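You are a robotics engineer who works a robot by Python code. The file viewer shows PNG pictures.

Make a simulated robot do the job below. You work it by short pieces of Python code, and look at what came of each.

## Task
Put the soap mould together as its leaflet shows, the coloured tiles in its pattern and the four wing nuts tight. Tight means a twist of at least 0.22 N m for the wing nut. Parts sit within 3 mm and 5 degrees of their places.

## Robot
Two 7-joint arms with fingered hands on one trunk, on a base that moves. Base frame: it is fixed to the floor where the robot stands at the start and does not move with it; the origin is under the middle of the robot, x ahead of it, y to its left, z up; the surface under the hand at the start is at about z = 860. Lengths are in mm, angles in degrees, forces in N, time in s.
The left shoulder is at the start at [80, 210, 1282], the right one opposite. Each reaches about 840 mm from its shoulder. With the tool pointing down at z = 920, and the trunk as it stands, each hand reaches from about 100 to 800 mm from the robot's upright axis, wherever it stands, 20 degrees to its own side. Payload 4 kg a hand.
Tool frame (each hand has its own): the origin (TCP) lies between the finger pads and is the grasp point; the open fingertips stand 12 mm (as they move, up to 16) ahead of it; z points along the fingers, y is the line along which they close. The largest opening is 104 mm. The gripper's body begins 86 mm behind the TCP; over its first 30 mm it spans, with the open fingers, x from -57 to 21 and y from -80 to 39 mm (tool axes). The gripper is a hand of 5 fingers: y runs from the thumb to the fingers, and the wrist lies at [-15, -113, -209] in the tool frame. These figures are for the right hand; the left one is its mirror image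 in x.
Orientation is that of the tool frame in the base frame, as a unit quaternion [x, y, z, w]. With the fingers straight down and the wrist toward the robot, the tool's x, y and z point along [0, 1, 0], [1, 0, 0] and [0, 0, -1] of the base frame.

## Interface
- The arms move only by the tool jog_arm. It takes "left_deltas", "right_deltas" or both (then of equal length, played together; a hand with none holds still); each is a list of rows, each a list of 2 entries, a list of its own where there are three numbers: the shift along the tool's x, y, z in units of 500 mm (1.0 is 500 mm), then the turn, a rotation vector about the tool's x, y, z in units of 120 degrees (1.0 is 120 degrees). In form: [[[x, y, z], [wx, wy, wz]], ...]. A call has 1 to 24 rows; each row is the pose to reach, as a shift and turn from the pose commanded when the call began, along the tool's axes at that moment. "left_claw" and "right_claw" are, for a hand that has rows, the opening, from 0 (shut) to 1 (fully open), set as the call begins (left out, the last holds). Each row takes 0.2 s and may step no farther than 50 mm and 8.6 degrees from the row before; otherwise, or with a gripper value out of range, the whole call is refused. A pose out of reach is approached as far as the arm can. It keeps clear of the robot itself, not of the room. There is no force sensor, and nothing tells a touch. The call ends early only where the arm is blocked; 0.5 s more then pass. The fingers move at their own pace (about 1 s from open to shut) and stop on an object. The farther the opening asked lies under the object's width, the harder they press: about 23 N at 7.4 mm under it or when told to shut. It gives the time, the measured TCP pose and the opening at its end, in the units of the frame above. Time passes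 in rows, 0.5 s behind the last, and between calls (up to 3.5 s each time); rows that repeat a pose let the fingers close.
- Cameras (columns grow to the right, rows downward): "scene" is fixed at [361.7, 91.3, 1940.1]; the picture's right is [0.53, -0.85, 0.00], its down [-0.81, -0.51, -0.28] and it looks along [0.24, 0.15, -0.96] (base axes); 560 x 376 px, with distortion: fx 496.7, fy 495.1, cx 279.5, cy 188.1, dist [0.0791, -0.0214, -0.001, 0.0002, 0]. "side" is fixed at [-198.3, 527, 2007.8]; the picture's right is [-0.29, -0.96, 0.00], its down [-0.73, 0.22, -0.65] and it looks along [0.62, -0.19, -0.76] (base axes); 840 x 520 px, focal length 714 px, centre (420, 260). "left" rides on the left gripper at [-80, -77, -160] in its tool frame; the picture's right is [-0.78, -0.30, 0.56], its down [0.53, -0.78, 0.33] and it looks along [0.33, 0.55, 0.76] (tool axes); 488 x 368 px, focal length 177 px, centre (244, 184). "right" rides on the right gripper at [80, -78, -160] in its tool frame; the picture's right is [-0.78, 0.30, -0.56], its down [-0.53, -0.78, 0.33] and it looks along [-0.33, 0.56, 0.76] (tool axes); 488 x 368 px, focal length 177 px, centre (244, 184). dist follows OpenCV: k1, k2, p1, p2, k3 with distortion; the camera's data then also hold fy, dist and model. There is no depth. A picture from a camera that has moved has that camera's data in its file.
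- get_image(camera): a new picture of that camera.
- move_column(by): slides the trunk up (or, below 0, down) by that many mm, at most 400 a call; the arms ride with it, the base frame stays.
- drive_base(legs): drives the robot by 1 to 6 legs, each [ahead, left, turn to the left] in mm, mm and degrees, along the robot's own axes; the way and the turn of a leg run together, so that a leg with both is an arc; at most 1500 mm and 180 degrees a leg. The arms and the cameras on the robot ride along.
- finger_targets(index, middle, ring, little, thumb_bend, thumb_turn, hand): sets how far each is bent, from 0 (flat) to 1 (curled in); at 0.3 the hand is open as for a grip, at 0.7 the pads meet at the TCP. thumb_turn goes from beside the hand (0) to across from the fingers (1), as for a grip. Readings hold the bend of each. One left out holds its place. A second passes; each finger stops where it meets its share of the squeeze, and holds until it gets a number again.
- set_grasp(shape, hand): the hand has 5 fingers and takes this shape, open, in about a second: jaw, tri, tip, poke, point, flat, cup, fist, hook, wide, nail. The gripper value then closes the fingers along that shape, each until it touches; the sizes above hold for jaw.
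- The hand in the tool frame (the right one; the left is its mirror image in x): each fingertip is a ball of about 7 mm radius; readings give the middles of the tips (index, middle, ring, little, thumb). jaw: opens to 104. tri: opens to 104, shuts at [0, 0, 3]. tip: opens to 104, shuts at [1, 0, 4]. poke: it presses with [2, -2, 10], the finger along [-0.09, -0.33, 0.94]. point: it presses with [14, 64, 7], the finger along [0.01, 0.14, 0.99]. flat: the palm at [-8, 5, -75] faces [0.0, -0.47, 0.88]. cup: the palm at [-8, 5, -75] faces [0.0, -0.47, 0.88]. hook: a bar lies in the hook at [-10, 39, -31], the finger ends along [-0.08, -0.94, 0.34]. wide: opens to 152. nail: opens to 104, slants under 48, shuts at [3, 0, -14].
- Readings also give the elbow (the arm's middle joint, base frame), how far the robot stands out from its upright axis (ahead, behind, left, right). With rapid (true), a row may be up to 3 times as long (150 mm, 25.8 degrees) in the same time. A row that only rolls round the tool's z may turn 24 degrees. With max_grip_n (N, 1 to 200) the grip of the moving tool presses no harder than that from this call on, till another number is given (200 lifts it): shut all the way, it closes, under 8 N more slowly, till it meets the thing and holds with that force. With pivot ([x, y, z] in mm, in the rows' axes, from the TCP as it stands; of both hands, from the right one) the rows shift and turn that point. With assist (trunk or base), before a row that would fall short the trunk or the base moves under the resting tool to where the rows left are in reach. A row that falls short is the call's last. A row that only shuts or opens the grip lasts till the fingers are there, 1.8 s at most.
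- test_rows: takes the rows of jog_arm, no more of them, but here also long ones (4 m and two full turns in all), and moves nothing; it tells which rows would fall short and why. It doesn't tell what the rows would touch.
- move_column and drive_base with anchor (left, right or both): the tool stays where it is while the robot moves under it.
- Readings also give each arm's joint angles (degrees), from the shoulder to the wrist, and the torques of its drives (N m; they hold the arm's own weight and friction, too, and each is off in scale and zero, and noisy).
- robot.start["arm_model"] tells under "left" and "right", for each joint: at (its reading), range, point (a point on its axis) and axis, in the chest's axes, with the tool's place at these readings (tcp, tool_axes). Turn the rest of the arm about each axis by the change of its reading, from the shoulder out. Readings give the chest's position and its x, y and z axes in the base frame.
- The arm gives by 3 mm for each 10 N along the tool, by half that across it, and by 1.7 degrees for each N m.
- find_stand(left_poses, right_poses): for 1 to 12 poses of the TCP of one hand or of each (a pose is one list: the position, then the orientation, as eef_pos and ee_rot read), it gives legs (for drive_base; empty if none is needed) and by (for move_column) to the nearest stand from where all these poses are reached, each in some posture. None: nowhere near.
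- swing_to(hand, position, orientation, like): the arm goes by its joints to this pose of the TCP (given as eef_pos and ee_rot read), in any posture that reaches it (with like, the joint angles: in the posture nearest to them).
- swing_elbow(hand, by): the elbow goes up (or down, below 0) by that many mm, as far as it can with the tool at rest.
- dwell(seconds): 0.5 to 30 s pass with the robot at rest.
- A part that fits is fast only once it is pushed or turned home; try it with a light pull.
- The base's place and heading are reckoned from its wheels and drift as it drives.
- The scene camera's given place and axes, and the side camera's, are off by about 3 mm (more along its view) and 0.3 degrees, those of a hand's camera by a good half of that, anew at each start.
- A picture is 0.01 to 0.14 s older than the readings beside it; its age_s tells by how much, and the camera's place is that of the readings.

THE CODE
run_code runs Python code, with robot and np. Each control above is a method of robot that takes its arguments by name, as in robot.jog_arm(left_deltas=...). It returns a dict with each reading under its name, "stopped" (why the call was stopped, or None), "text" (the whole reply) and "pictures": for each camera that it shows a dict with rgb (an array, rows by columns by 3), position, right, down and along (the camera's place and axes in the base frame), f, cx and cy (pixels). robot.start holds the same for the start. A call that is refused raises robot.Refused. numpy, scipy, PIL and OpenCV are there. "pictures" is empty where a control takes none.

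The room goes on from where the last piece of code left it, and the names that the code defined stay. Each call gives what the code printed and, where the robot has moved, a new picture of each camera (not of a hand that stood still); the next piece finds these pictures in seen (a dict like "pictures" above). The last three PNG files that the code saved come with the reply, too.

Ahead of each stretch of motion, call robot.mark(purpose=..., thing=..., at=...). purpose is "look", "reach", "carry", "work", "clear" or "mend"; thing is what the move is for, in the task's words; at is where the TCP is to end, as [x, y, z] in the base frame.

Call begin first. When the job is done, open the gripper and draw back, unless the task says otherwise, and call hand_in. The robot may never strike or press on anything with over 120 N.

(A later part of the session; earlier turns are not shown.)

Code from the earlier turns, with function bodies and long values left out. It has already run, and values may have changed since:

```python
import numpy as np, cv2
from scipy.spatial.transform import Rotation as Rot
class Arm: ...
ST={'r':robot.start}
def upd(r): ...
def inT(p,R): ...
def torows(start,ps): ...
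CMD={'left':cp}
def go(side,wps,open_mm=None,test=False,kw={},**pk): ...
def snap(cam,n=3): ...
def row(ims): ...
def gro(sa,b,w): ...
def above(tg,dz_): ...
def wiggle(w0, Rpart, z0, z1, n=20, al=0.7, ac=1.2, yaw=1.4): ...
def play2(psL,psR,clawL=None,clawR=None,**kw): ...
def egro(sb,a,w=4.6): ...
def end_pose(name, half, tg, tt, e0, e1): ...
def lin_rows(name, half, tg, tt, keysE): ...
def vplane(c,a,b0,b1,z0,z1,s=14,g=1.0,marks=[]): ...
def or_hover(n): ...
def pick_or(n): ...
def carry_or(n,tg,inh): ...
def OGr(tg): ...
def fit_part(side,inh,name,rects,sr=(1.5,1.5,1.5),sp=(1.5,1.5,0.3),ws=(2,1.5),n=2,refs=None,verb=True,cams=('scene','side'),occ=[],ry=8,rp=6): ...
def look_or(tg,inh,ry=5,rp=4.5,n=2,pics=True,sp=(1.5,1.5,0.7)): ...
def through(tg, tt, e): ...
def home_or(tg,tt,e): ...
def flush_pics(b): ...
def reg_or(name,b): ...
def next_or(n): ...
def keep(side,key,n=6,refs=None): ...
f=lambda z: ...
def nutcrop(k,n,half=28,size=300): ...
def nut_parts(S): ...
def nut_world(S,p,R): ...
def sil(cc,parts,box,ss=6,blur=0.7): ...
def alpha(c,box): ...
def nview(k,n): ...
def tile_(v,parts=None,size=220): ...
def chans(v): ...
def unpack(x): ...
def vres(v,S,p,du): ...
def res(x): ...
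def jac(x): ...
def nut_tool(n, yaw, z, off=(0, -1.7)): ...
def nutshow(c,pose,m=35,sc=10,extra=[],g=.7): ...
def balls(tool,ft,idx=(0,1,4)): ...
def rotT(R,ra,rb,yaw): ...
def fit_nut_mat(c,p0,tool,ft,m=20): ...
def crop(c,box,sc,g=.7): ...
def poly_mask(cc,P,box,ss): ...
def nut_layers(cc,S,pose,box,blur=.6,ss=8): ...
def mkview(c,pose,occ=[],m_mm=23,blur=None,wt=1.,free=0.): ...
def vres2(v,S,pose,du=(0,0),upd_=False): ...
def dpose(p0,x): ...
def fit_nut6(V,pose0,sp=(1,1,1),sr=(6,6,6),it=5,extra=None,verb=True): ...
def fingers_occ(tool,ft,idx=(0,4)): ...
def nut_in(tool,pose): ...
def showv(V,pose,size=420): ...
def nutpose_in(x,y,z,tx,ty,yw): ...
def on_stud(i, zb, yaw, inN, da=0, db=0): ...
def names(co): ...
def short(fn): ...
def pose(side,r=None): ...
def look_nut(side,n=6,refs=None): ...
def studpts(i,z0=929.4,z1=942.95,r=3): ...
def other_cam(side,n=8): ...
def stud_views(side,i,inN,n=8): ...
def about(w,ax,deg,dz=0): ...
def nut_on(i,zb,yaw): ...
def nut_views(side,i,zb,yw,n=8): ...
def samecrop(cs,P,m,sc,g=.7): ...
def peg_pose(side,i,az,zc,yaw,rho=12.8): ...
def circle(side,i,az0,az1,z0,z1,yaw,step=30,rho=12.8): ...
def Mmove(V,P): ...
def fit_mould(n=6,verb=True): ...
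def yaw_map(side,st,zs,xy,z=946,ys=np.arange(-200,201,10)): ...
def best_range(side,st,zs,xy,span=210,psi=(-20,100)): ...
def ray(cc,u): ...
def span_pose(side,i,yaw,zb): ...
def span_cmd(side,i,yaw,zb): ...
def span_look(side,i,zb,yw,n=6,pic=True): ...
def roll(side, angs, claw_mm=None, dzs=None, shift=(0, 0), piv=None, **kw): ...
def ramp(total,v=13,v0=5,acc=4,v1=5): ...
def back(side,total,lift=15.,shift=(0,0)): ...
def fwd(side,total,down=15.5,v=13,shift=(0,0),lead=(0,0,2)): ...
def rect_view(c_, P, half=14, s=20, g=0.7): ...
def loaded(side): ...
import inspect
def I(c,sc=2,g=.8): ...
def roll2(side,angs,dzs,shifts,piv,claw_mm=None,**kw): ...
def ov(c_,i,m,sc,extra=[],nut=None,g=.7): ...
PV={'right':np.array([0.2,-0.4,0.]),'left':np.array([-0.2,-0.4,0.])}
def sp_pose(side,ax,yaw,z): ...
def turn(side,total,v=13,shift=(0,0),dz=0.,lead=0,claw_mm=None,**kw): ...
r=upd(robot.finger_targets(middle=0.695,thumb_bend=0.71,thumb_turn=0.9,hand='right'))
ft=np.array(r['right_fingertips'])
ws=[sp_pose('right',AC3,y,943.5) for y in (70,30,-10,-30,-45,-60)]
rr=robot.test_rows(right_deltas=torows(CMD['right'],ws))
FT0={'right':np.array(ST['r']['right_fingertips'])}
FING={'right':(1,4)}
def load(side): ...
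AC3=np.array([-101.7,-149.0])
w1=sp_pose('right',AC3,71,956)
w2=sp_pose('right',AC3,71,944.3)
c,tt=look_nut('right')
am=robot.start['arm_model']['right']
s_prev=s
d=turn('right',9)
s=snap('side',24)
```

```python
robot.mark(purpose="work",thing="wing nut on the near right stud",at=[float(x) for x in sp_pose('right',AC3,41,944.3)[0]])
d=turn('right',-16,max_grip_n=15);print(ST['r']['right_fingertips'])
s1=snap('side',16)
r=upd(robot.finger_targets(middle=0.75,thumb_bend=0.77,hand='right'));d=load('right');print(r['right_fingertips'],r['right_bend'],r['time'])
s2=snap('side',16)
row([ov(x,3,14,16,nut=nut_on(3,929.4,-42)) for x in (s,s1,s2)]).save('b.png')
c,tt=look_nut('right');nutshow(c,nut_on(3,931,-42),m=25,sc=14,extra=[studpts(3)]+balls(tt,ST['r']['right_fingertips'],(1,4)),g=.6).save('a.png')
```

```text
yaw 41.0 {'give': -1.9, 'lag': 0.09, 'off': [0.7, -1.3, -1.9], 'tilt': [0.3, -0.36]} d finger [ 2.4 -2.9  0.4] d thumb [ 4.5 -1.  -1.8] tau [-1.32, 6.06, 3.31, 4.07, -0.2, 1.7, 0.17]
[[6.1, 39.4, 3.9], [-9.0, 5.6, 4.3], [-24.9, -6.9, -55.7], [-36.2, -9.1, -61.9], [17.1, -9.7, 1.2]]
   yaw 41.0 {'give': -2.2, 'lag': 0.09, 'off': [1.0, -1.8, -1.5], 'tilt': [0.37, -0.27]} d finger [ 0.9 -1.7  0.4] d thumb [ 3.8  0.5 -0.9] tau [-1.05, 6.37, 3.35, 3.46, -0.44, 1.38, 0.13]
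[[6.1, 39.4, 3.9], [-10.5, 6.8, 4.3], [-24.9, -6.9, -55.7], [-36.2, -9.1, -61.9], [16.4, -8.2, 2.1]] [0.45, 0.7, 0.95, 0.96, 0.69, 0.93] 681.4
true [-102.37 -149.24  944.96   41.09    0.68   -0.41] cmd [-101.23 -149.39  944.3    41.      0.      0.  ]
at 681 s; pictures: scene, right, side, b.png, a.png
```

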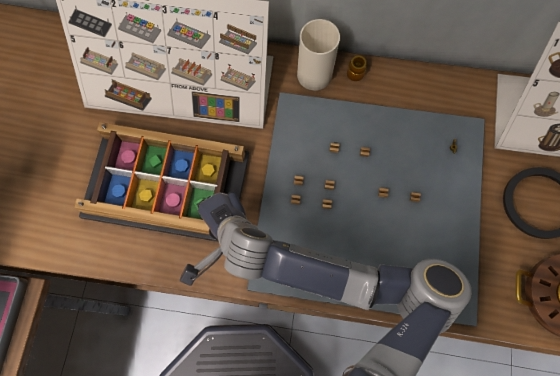

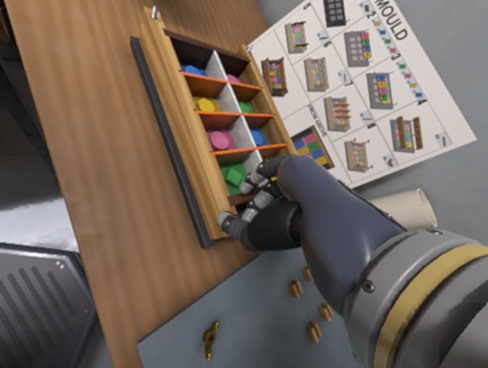

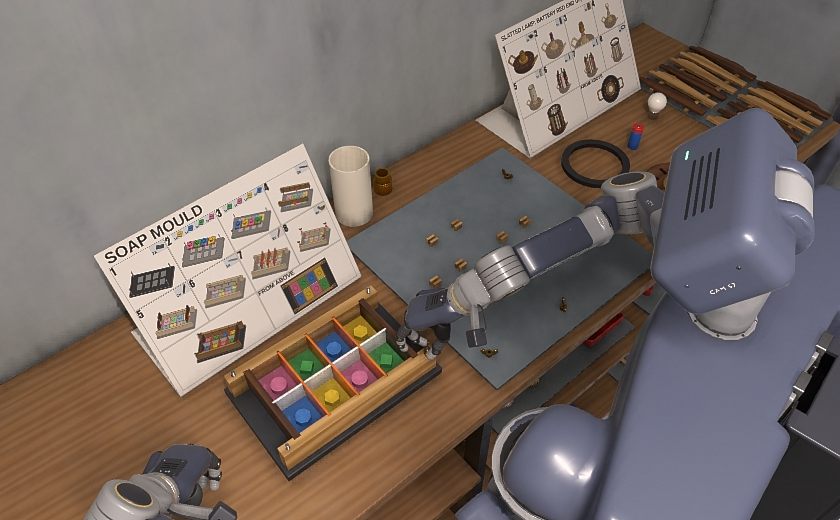

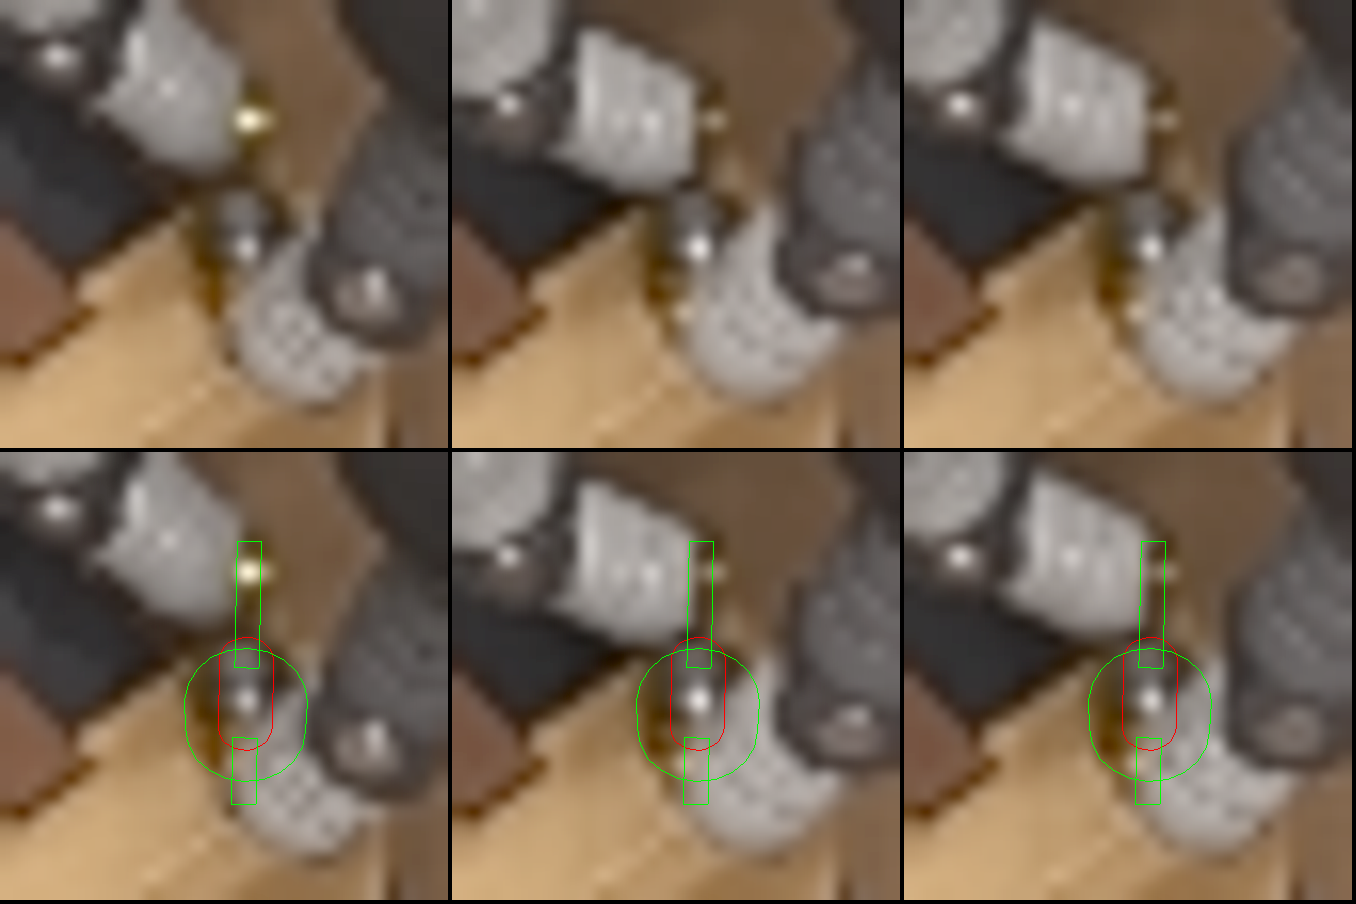

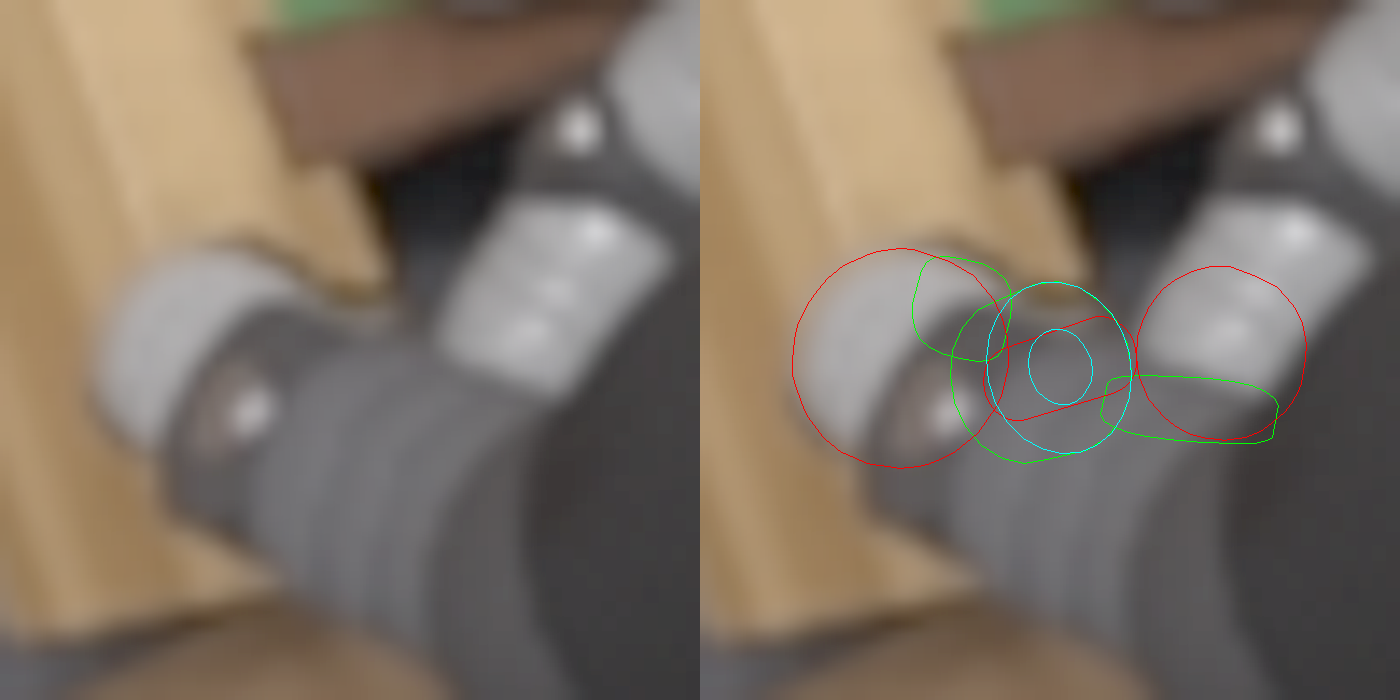

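```python
LOG=[]
_upd0=upd
def upd(r):
    r=_upd0(r)
    LOG.append({k:v for k,v in r.items() if k not in('pictures','text')});return r
def jacT(side,q):
    # rows: joint torque per unit wrench (Fx,Fy,Fz in N; Mx,My,Mz in N m) that the tool exerts, tool axes at TCP
    m=robot.start['arm_model'][side];P_=np.array(m['point'],float);A_=np.array(m['axis'],float);dq=np.radians(np.array(q)-m['at']);tcp=np.array(m['tcp'],float);Rt=np.array(m['tool_axes'],float).T
    for j in range(7):
        R=Rot.from_rotvec(A_[j]/np.linalg.norm(A_[j])*dq[j]).as_matrix();o=P_[j].copy()
        P_[j+1:]=(P_[j+1:]-o)@R.T+o;A_[j+1:]=A_[j+1:]@R.T;tcp=R@(tcp-o)+o;Rt=R@Rt
    return np.array([np.r_[Rt.T@np.cross(A_[j],(tcp-P_[j])/1000),Rt.T@A_[j]] for j in range(7)])
q=ST['r']['right_joint angles'];J=jacT('right',q);print(q);print(J.round(3))
def wrench(J,dt,sg=np.array([.5,.7,.6,.6,.25,.25,.04])):
    Jm=J[:,[0,1,2,5]]/sg[:,None];x,*_=np.linalg.lstsq(Jm,np.array(dt)/sg,rcond=None);sd=np.sqrt(np.diag(np.linalg.inv(Jm.T@Jm)));return x.round(2),sd.round(2),((Jm@x)*sg-dt).round(2)
t0=np.array([-1.16,6.16,2.34,2.71,-0.29,0.48,-0.06])
for t in ([-1.2,6.26,3.56,2.55,-1.06,0.9,0.17],[-2.18,5.16,2.65,3.32,-0.57,1.32,0.37],[-1.32,6.06,3.31,4.07,-0.2,1.7,0.17],[-1.05,6.37,3.35,3.46,-0.44,1.38,0.13]): print(wrench(J,np.array(t)-t0))
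J2=jacT('right',[40.4,70,-102.3,100.8,70.4,-44.8,-3.6]);print(wrench(J2,np.array([0.73,7.55,2.84,-0.29,-1.04,0.69,-0.21])-[-0.27,6.76,3.83,2.07,-0.08,1.33,-0.06]))
```

```text
[38.4, 58.9, -99.0, 109.5, 31.5, -65.8, 46.6]
[[-0.4  -0.02  0.    0.01 -0.    1.  ]
 [-0.32  0.12 -0.16 -0.35 -0.94  0.  ]
 [-0.11  0.26 -0.31 -0.8   0.3   0.52]
 [ 0.33 -0.11 -0.21 -0.43  0.33 -0.84]
 [ 0.16 -0.14  0.06  0.66  0.75 -0.05]
 [ 0.17  0.14 -0.09 -0.69  0.58 -0.44]
 [ 0.04  0.01 -0.01  0.    0.6   0.8 ]]
(array([ 0.1 ,  3.81, -0.76,  0.22]), array([0.67, 1.6 , 1.86, 0.06]), array([ 0.12,  0.44,  0.1 , -0.25,  0.2 ,  0.09, -0.  ]))
(array([3.16, 3.97, 0.56, 0.34]), array([0.67, 1.6 , 1.86, 0.06]), array([ 0.01,  0.38,  0.38, -0.4 ,  0.26,  0.05, -0.  ]))
(array([ 2.59,  1.74, -3.41,  0.11]), array([0.67, 1.6 , 1.86, 0.06]), array([-0.81,  0.02,  0.32, -0.05, -0.14, -0.29,  0.  ]))
(array([ 1.36,  2.03, -2.65,  0.12]), array([0.67, 1.6 , 1.86, 0.06]), array([-0.59,  0.02,  0.25, -0.06, -0.09, -0.21,  0.  ]))
(array([-3.91, -0.15,  5.19,  0.04]), array([0.79, 1.44, 1.84, 0.06]), array([ 0.28, -0.26, -0.06, -0.1 ,  0.12,  0.08, -0.  ]))
at 681 s; pictures: none, as the robot has not moved
```

```python
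w=sp_pose('right',AC3,58,972)
robot.mark(purpose="clear",thing="wing nut on the near right stud",at=[float(x) for x in w[0]])
r=upd(robot.finger_targets(middle=0.64,thumb_bend=0.66,hand='right'));d=load('right');print(r['right_fingertips'])
s3=snap('side',16)
go('right',[w],v=10,v0=6,v1=5,kw=dict(max_grip_n=200));d=load('right');print(ST['r']['right_fingertips'])
s4,sc4=fit_mould(16)[::-1]
c4,tt=look_nut('right');l4=other_cam('left',12)
row([ov(x,3,14,16,nut=nut_on(3,929.4,-44)) for x in (s2,s3,s4)]).save('b.png')
nutshow(c4,nut_on(3,929.4,-44),m=25,sc=14,extra=[studpts(3)],g=.6).save('a.png')
```

```text
yaw 41.0 {'give': 13.4, 'lag': -0.04, 'off': [-0.6, 0.0, -0.0], 'tilt': [0.18, -0.14]} d finger [0.4 7.4 0. ] d thumb [ 1.4 -6.   0.3] tau [-0.41, 6.41, 2.84, 2.99, -0.54, 0.56, -0.06]
[[6.1, 39.4, 3.9], [-11.0, 15.9, 3.9], [-24.9, -6.9, -55.7], [-36.2, -9.1, -61.9], [14.0, -14.7, 3.3]]
t=683.8 right T [-100.66 -147.71  971.9    57.78    0.15   -0.21] w 40.0 q [40.1, 66.8, -96.4, 108.5, 50.7, -57.5, 25.5] elbowT [-186. -551. 1167.] stopped None
   yaw 58.0 {'give': 14.1, 'lag': -0.22, 'off': [0.5, 1.5, -0.1], 'tilt': [0.15, -0.21]} d finger [0.4 7.4 0. ] d thumb [ 0.1 -6.7  0.4] tau [0.0, 6.92, 3.52, 2.63, -0.25, 0.69, -0.02]
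[[6.1, 39.4, 3.9], [-11.0, 15.9, 3.9], [-24.9, -6.9, -55.7], [-36.2, -9.1, -61.9], [12.7, -15.4, 3.4]]
mould [-3.43 -2.41 -1.39] change [-0.    0.02 -0.01]
true [-101.93 -146.54  973.49   57.88    0.65   -0.38] cmd [-101.14 -149.23  972.     58.      0.      0.  ]
at 684 s; pictures: scene, right, side, b.png, a.png
```

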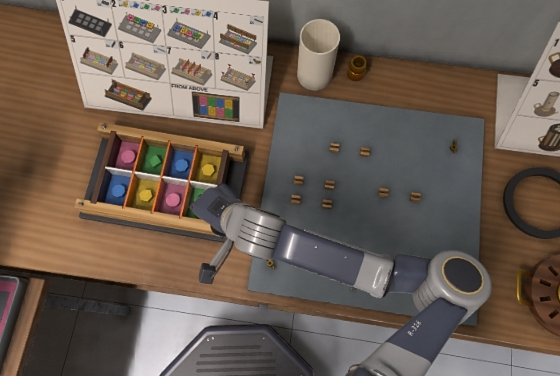

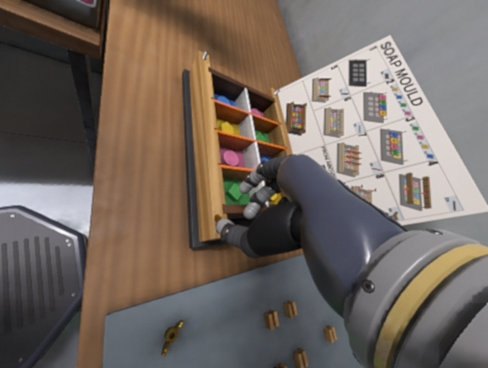

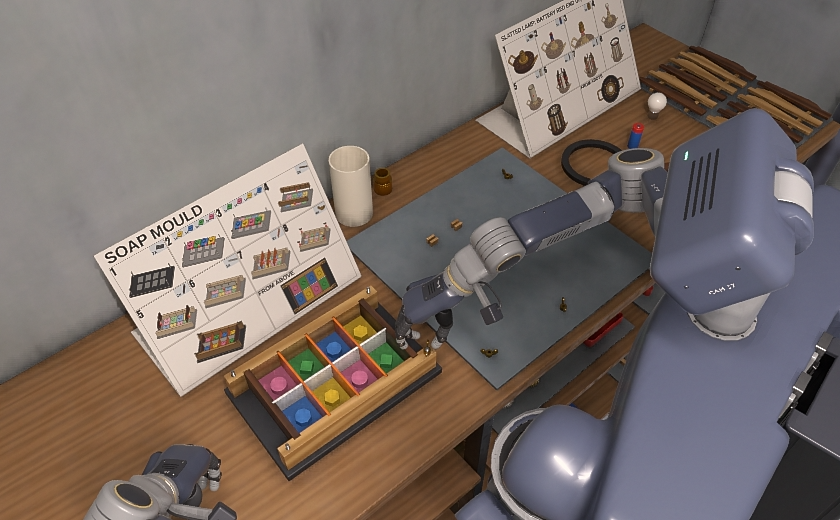

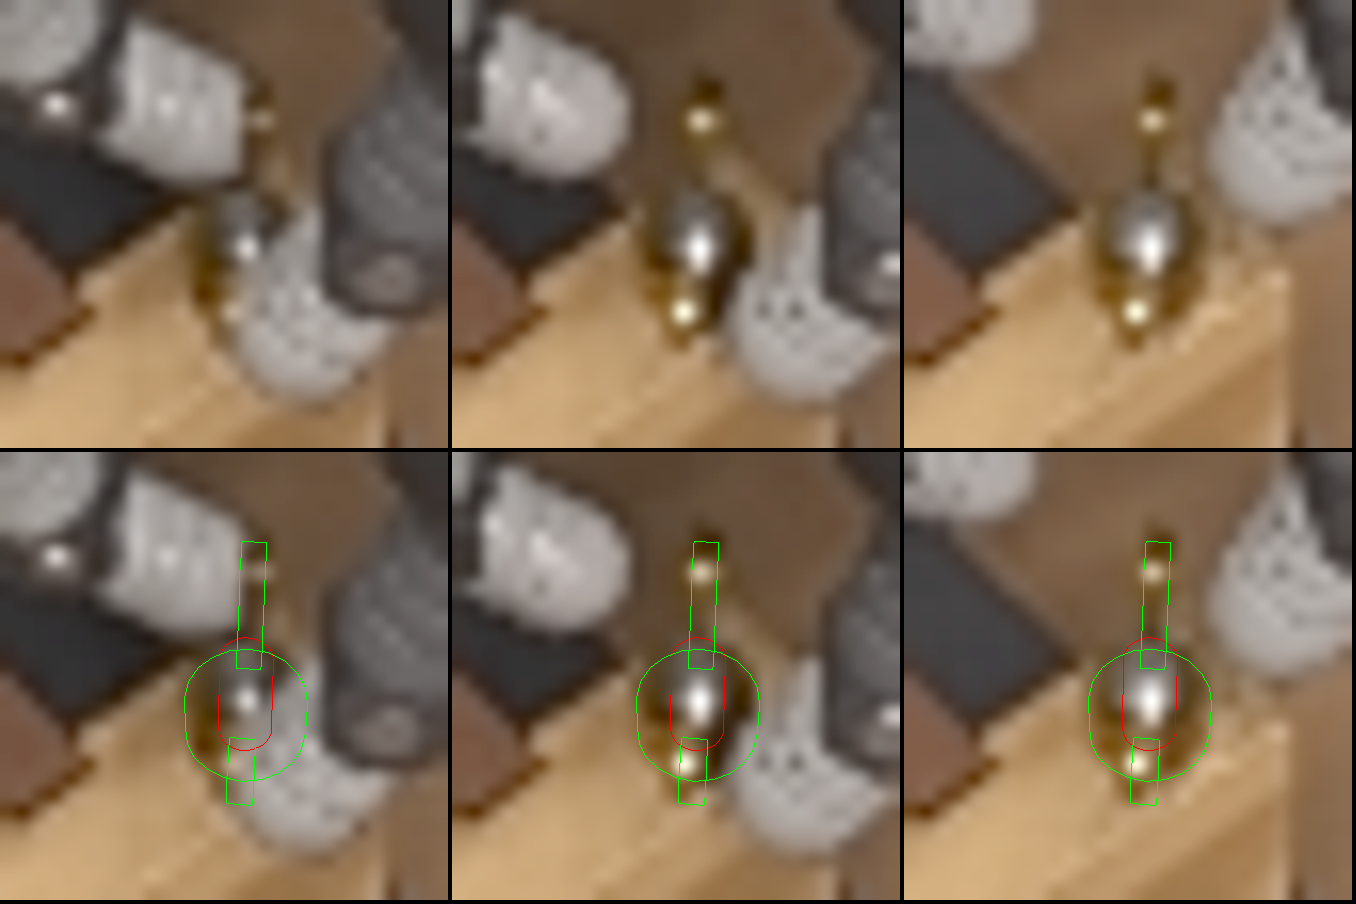

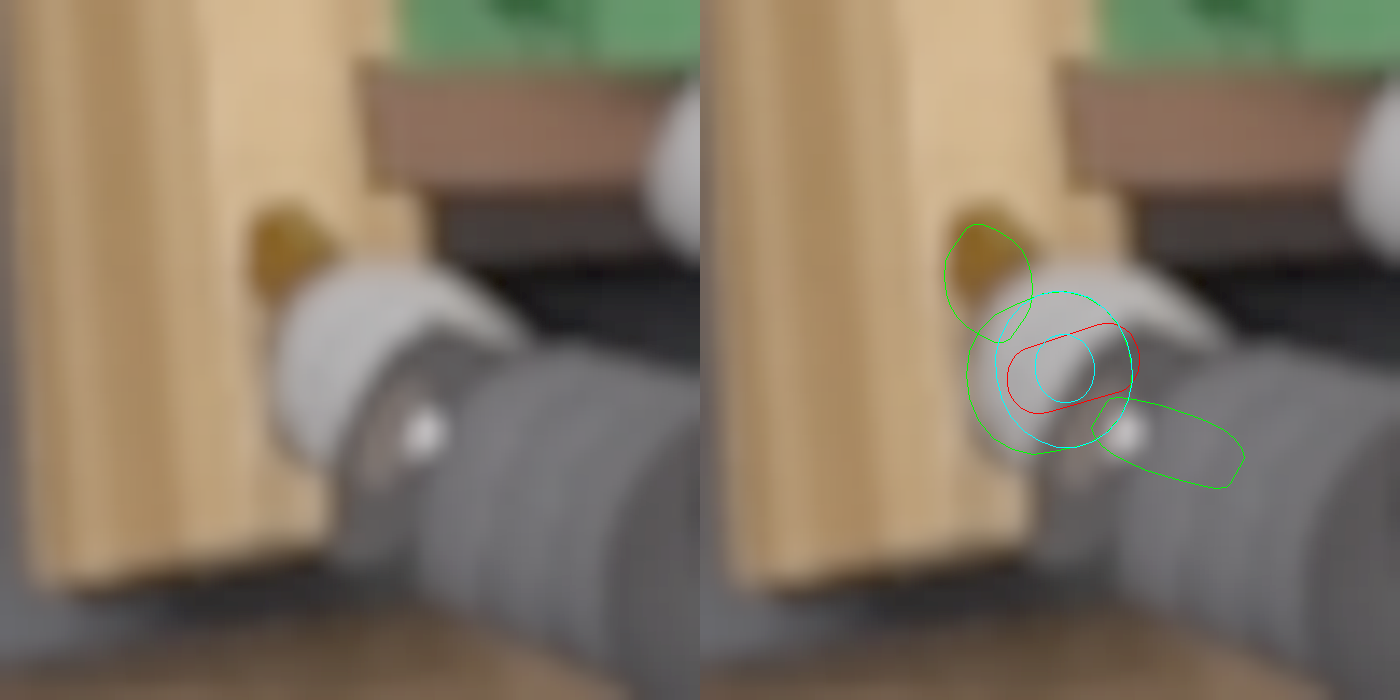

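```python
r=upd(robot.finger_targets(middle=0.71,thumb_bend=0.72,thumb_turn=0.925,hand='right'));print(r['right_fingertips'],r['right_bend'])
PV['right']=np.array([0.3,0.,0.])
w1=sp_pose('right',AC3,80,957)
robot.mark(purpose="reach",thing="wing nut on the near right stud",at=[float(x) for x in sp_pose('right',AC3,80,943.5)[0]])
go('right',[w1],v=8,v0=5,v1=4);r=ST['r'];print(r['right_fingertips'],r['right_bend']);FT0['right']=np.array(r['right_fingertips'])
c,tt=look_nut('right');nutshow(c,nut_on(3,931,-45),m=25,sc=14,extra=[studpts(3)]+balls(tt,ST['r']['right_fingertips'],(1,4)),g=.6).save('a.png')
```

```text
[[6.1, 39.4, 3.9], [-11.0, 5.7, 1.6], [-24.9, -6.9, -55.7], [-36.2, -9.1, -61.9], [9.4, -5.2, 1.9]] [0.45, 0.71, 0.95, 0.96, 0.72, 0.96]
t=685.8 right T [ -99.86 -150.13  958.     79.83   -0.03   -0.11] w 30.2 q [40.2, 70.3, -98.1, 100.0, 75.3, -49.3, -10.6] elbowT [-182. -556. 1184.] stopped None
[[6.1, 39.4, 3.9], [-11.0, 5.7, 1.6], [-24.9, -6.9, -55.7], [-36.2, -9.1, -61.9], [9.4, -5.2, 1.9]] [0.45, 0.71, 0.95, 0.96, 0.72, 0.97]
true [-102.04 -147.57  959.28   79.82    0.36   -0.17] cmd [-101.4  -149.05  957.     80.      0.      0.  ]
at 686 s; pictures: scene, right, side, a.png
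```

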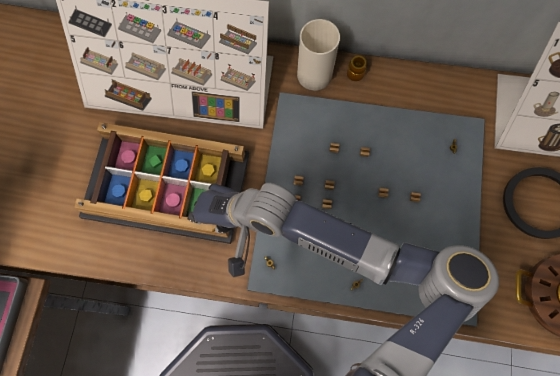

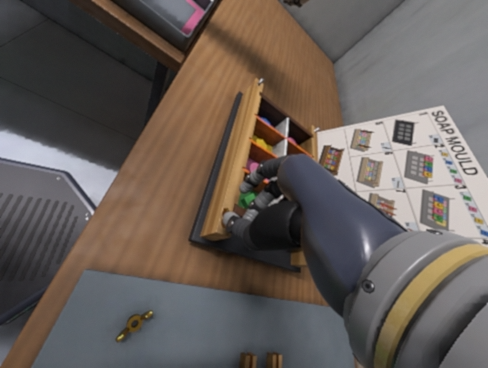

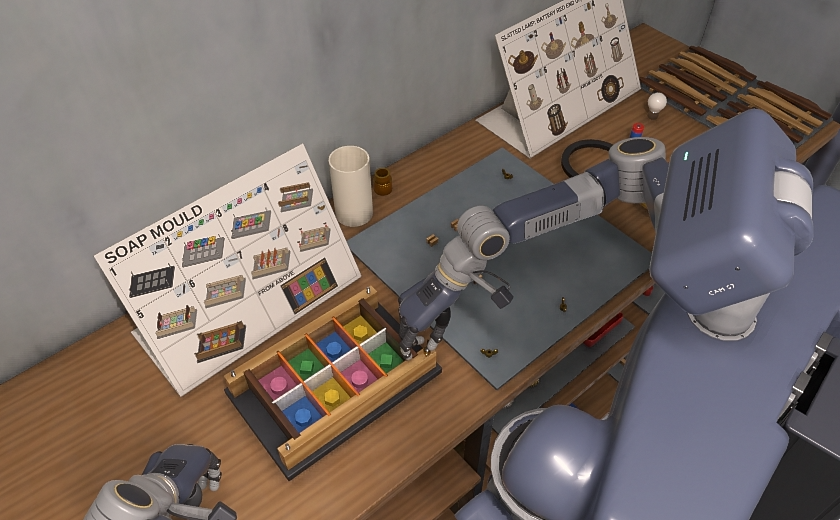

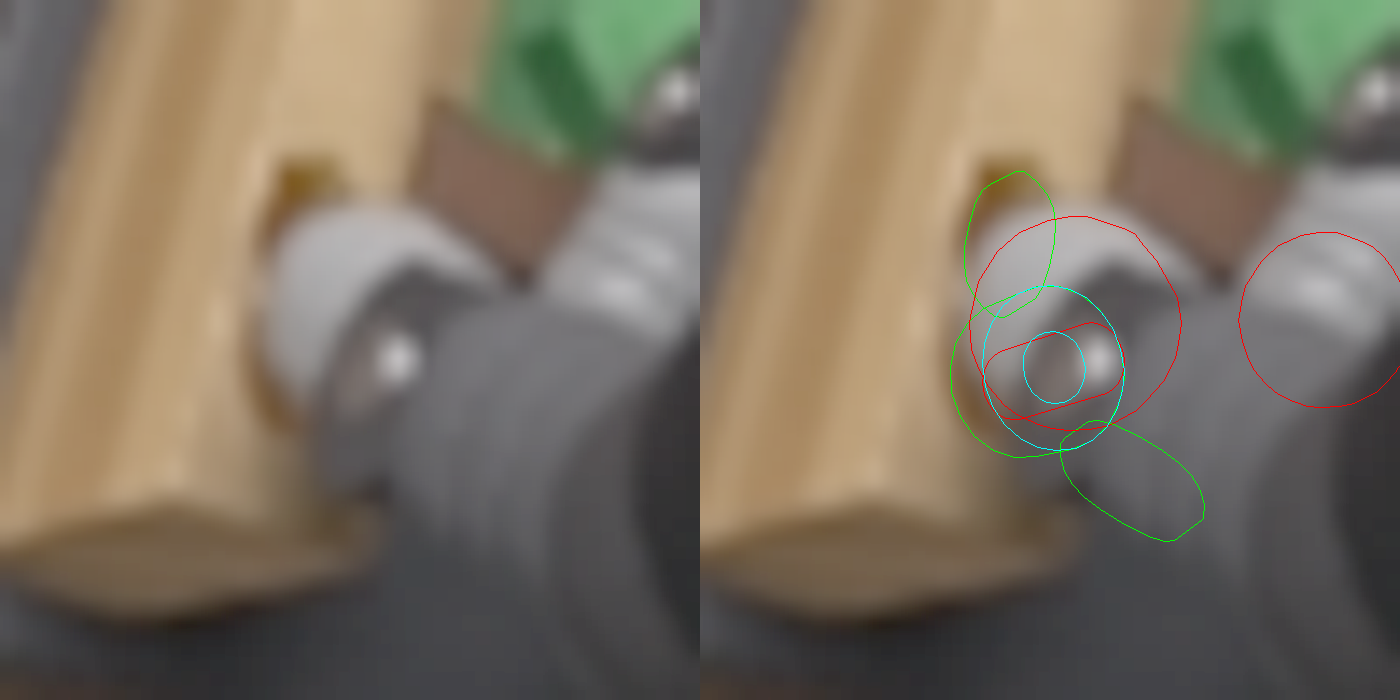

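```python
PV['right']=np.array([-0.4,0.,0.])
go('right',[sp_pose('right',AC3,80,943.5)],v=6,v0=4,v1=3);d=load('right')
robot.mark(purpose="work",thing="wing nut on the near right stud",at=[float(x) for x in sp_pose('right',AC3,25,943.5)[0]])
T0=np.array([-1.16,6.16,2.34,2.71,-0.29,0.48,-0.04]);SS=[]
def est(side,t0):
    r=ST['r'];x,sd,_=wrench(jacT(side,r[side+'_joint angles']),np.array(r[side+'_joint torques'])-t0);print('   wrench Fx Fy Fz Mz',x);return x
d=turn('right',43);x=est('right',T0);SS.append(snap('side',12))
for k in range(2):
    if x[3]>0.38 or max(map(abs,d['off']))>2.6: break
    d=turn('right',8);x=est('right',T0);SS.append(snap('side',12))
row([ov(x_,3,14,16,nut=nut_on(3,931,-45)) for x_ in [s4]+SS]).save('b.png')
c,tt=look_nut('right');nutshow(c,nut_on(3,931,-45),m=25,sc=14,extra=[studpts(3)]+balls(tt,ST['r']['right_fingertips'],(1,4)),g=.6).save('a.png')
```

```text
t=687.1 right T [-101.76 -148.98  943.8    79.83    0.08   -0.14] w 30.2 q [40.4, 69.4, -100.1, 99.3, 74.2, -47.4, -10.8] elbowT [-180. -557. 1180.] stopped None
   yaw 80.0 {'give': 0.0, 'lag': -0.17, 'off': [0.3, -0.0, 0.3], 'tilt': [0.08, -0.14]} d finger [0. 0. 0.] d thumb [0. 0. 0.] tau [-0.42, 7.71, 3.24, 1.36, -0.06, 0.67, -0.11]
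   yaw 37.0 {'give': 3.2, 'lag': -0.16, 'off': [-0.3, -0.9, 1.0], 'tilt': [0.23, 0.11]} d finger [0.4 0.8 2.8] d thumb [ 2.8 -2.4  0.5] tau [-1.07, 6.44, 2.89, 2.34, -0.67, 0.88, 0.09]
   wrench Fx Fy Fz Mz [0.37 2.96 0.38 0.11]
   yaw 29.0 {'give': 6.0, 'lag': 0.16, 'off': [-0.2, 0.2, 0.5], 'tilt': [0.08, -0.08]} d finger [-1.8  2.6  1.8] d thumb [-1.3 -3.4  0.7] tau [0.58, 6.71, 3.41, 1.65, -1.49, 0.22, 0.14]
   wrench Fx Fy Fz Mz [-2.52  3.47 -0.29  0.28]
   yaw 21.0 {'give': 8.7, 'lag': 0.22, 'off': [-0.3, -0.1, 1.2], 'tilt': [0.17, 0.16]} d finger [2.3 4.5 3.1] d thumb [-0.6 -4.2  1.4] tau [-0.05, 5.95, 2.41, 2.13, -1.08, 0.3, 0.14]
   wrench Fx Fy Fz Mz [-0.96  2.37  0.8   0.24]
true [-104.44 -148.74  945.95   21.19    0.47   -0.06] cmd [-101.84 -148.63  943.5    21.      0.      0.  ]
at 690 s; pictures: scene, right, side, b.png, a.png
```

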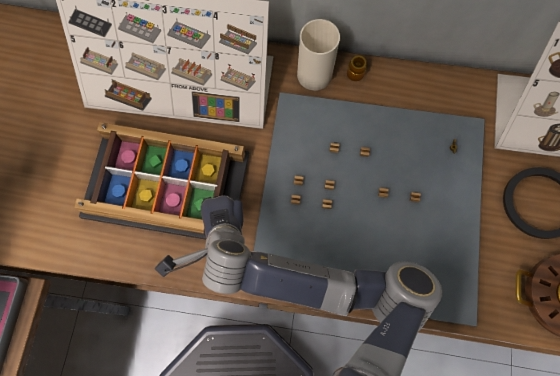

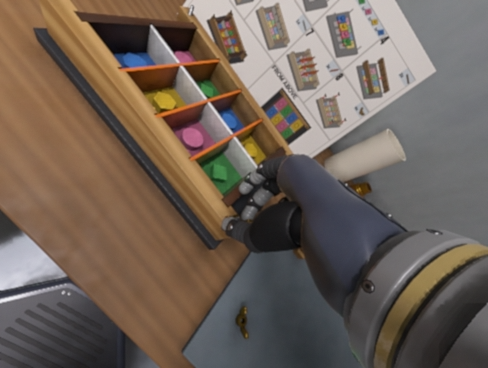

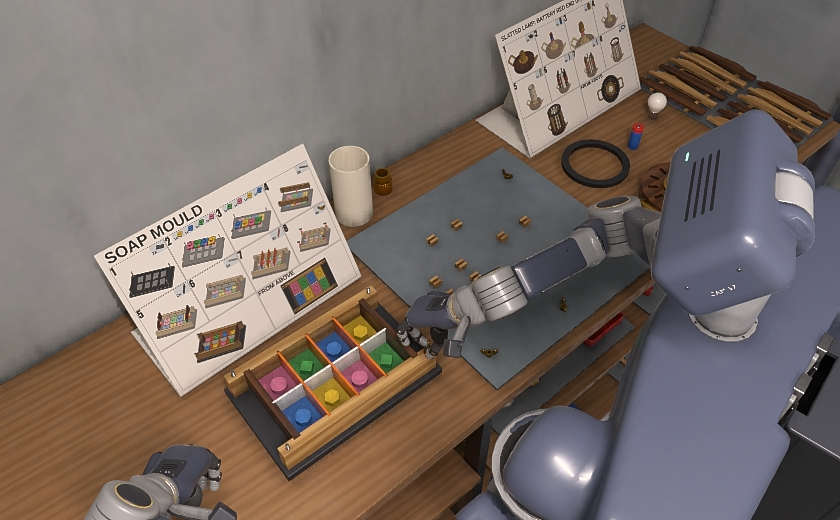

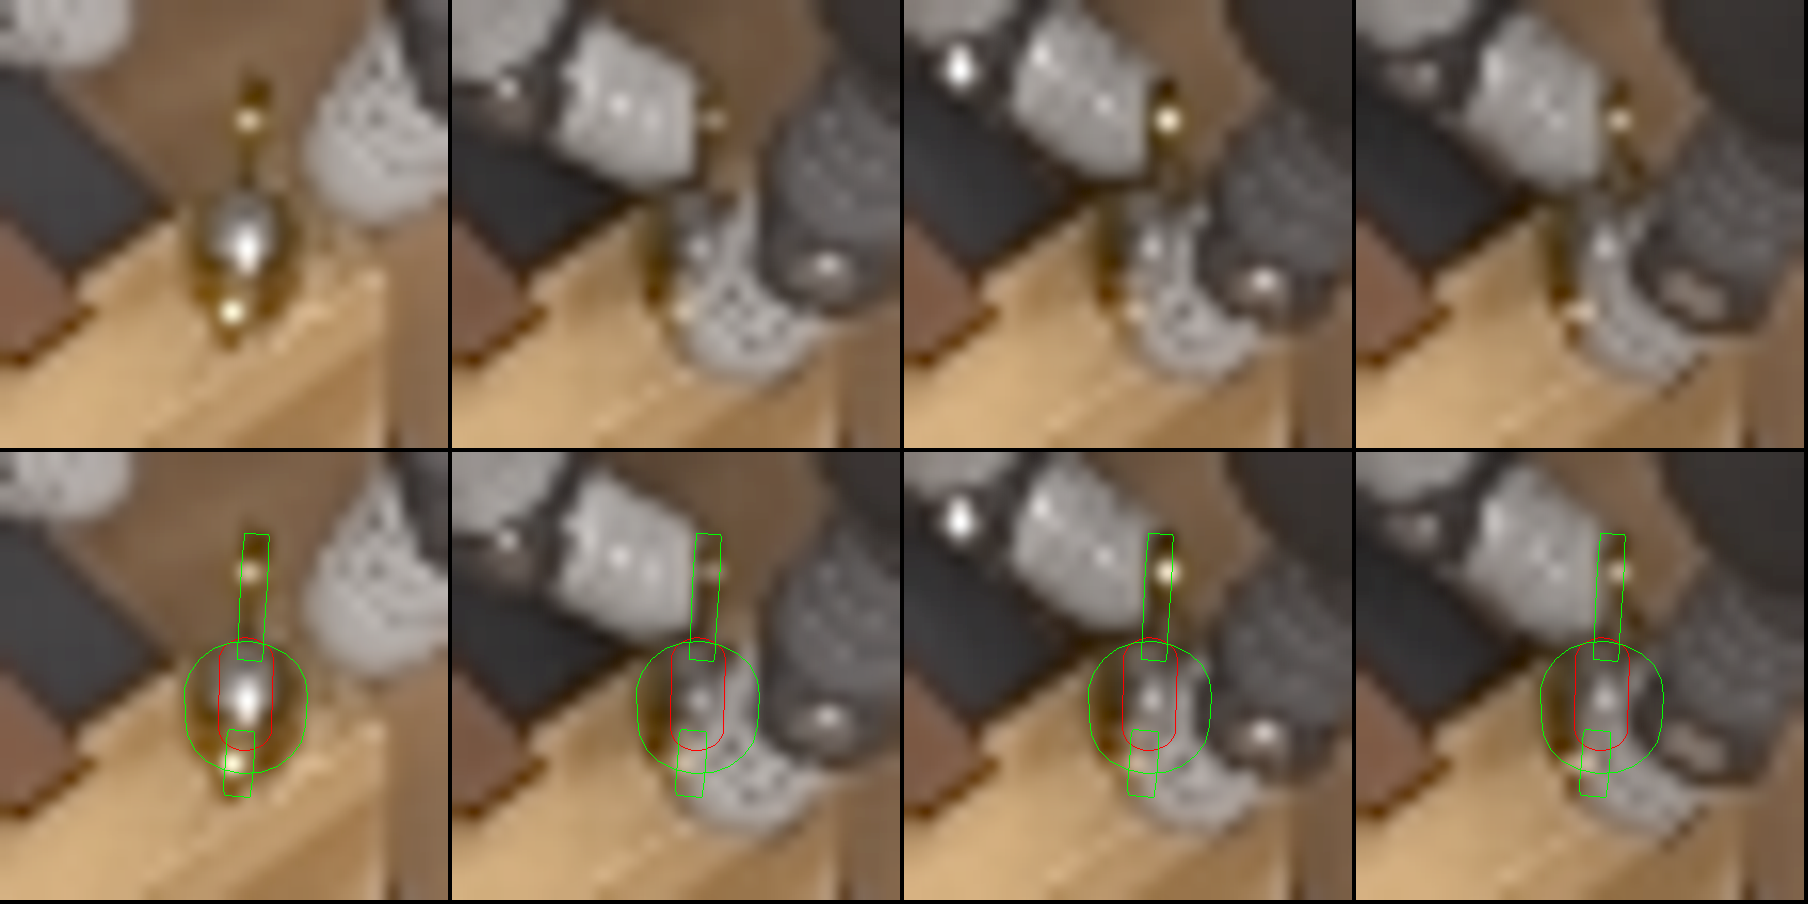

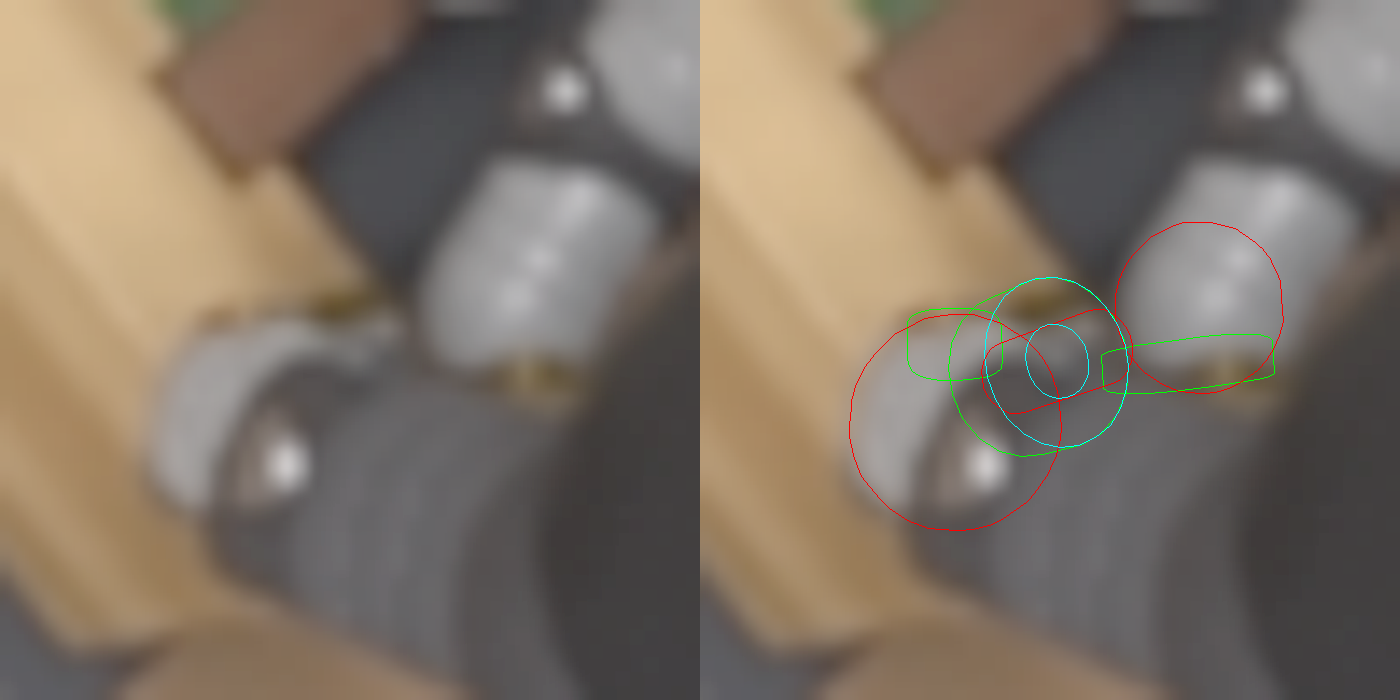

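```python
SS=SS[-1:]
for k in range(2):
    d=turn('right',8);x=est('right',T0);SS.append(snap('side',12));print(ST['r']['right_fingertips'][1],ST['r']['right_fingertips'][4])
    if x[3]>0.38 or max(map(abs,d['off']))>2.6: break
row([ov(x_,3,14,16,nut=nut_on(3,931,-50)) for x_ in SS]).save('b.png')
c,tt=look_nut('right');nutshow(c,nut_on(3,931,-52),m=25,sc=14,extra=[studpts(3)]+balls(tt,ST['r']['right_fingertips'],(1,4)),g=.6).save('a.png')
```

```text
yaw 13.0 {'give': 10.5, 'lag': 0.52, 'off': [0.1, 0.0, 1.1], 'tilt': [0.07, -0.09]} d finger [-0.1  3.9  2.6] d thumb [-2.9 -6.6  2.1] tau [-0.01, 6.36, 2.02, 1.67, -0.74, -0.32, 0.09]
   wrench Fx Fy Fz Mz [-2.53  0.79  1.21  0.27]
[-11.1, 9.6, 4.2] [6.5, -11.8, 4.0]
   yaw 5.0 {'give': 13.2, 'lag': 0.67, 'off': [-0.9, 1.8, 1.7], 'tilt': [-0.16, 0.03]} d finger [-1.8  7.1  2.2] d thumb [-4.5 -6.1  2.3] tau [1.83, 7.96, 2.91, 1.02, -1.75, -1.14, 0.17]
   wrench Fx Fy Fz Mz [-6.12  3.34 -1.32  0.47]
[-12.8, 12.8, 3.8] [4.9, -11.3, 4.2]
true [-105.57 -145.03  946.      5.67    0.4    -0.08] cmd [-101.73 -148.6   943.5     5.      0.      0.  ]
at 692 s; pictures: scene, right, side, b.png, a.png
```

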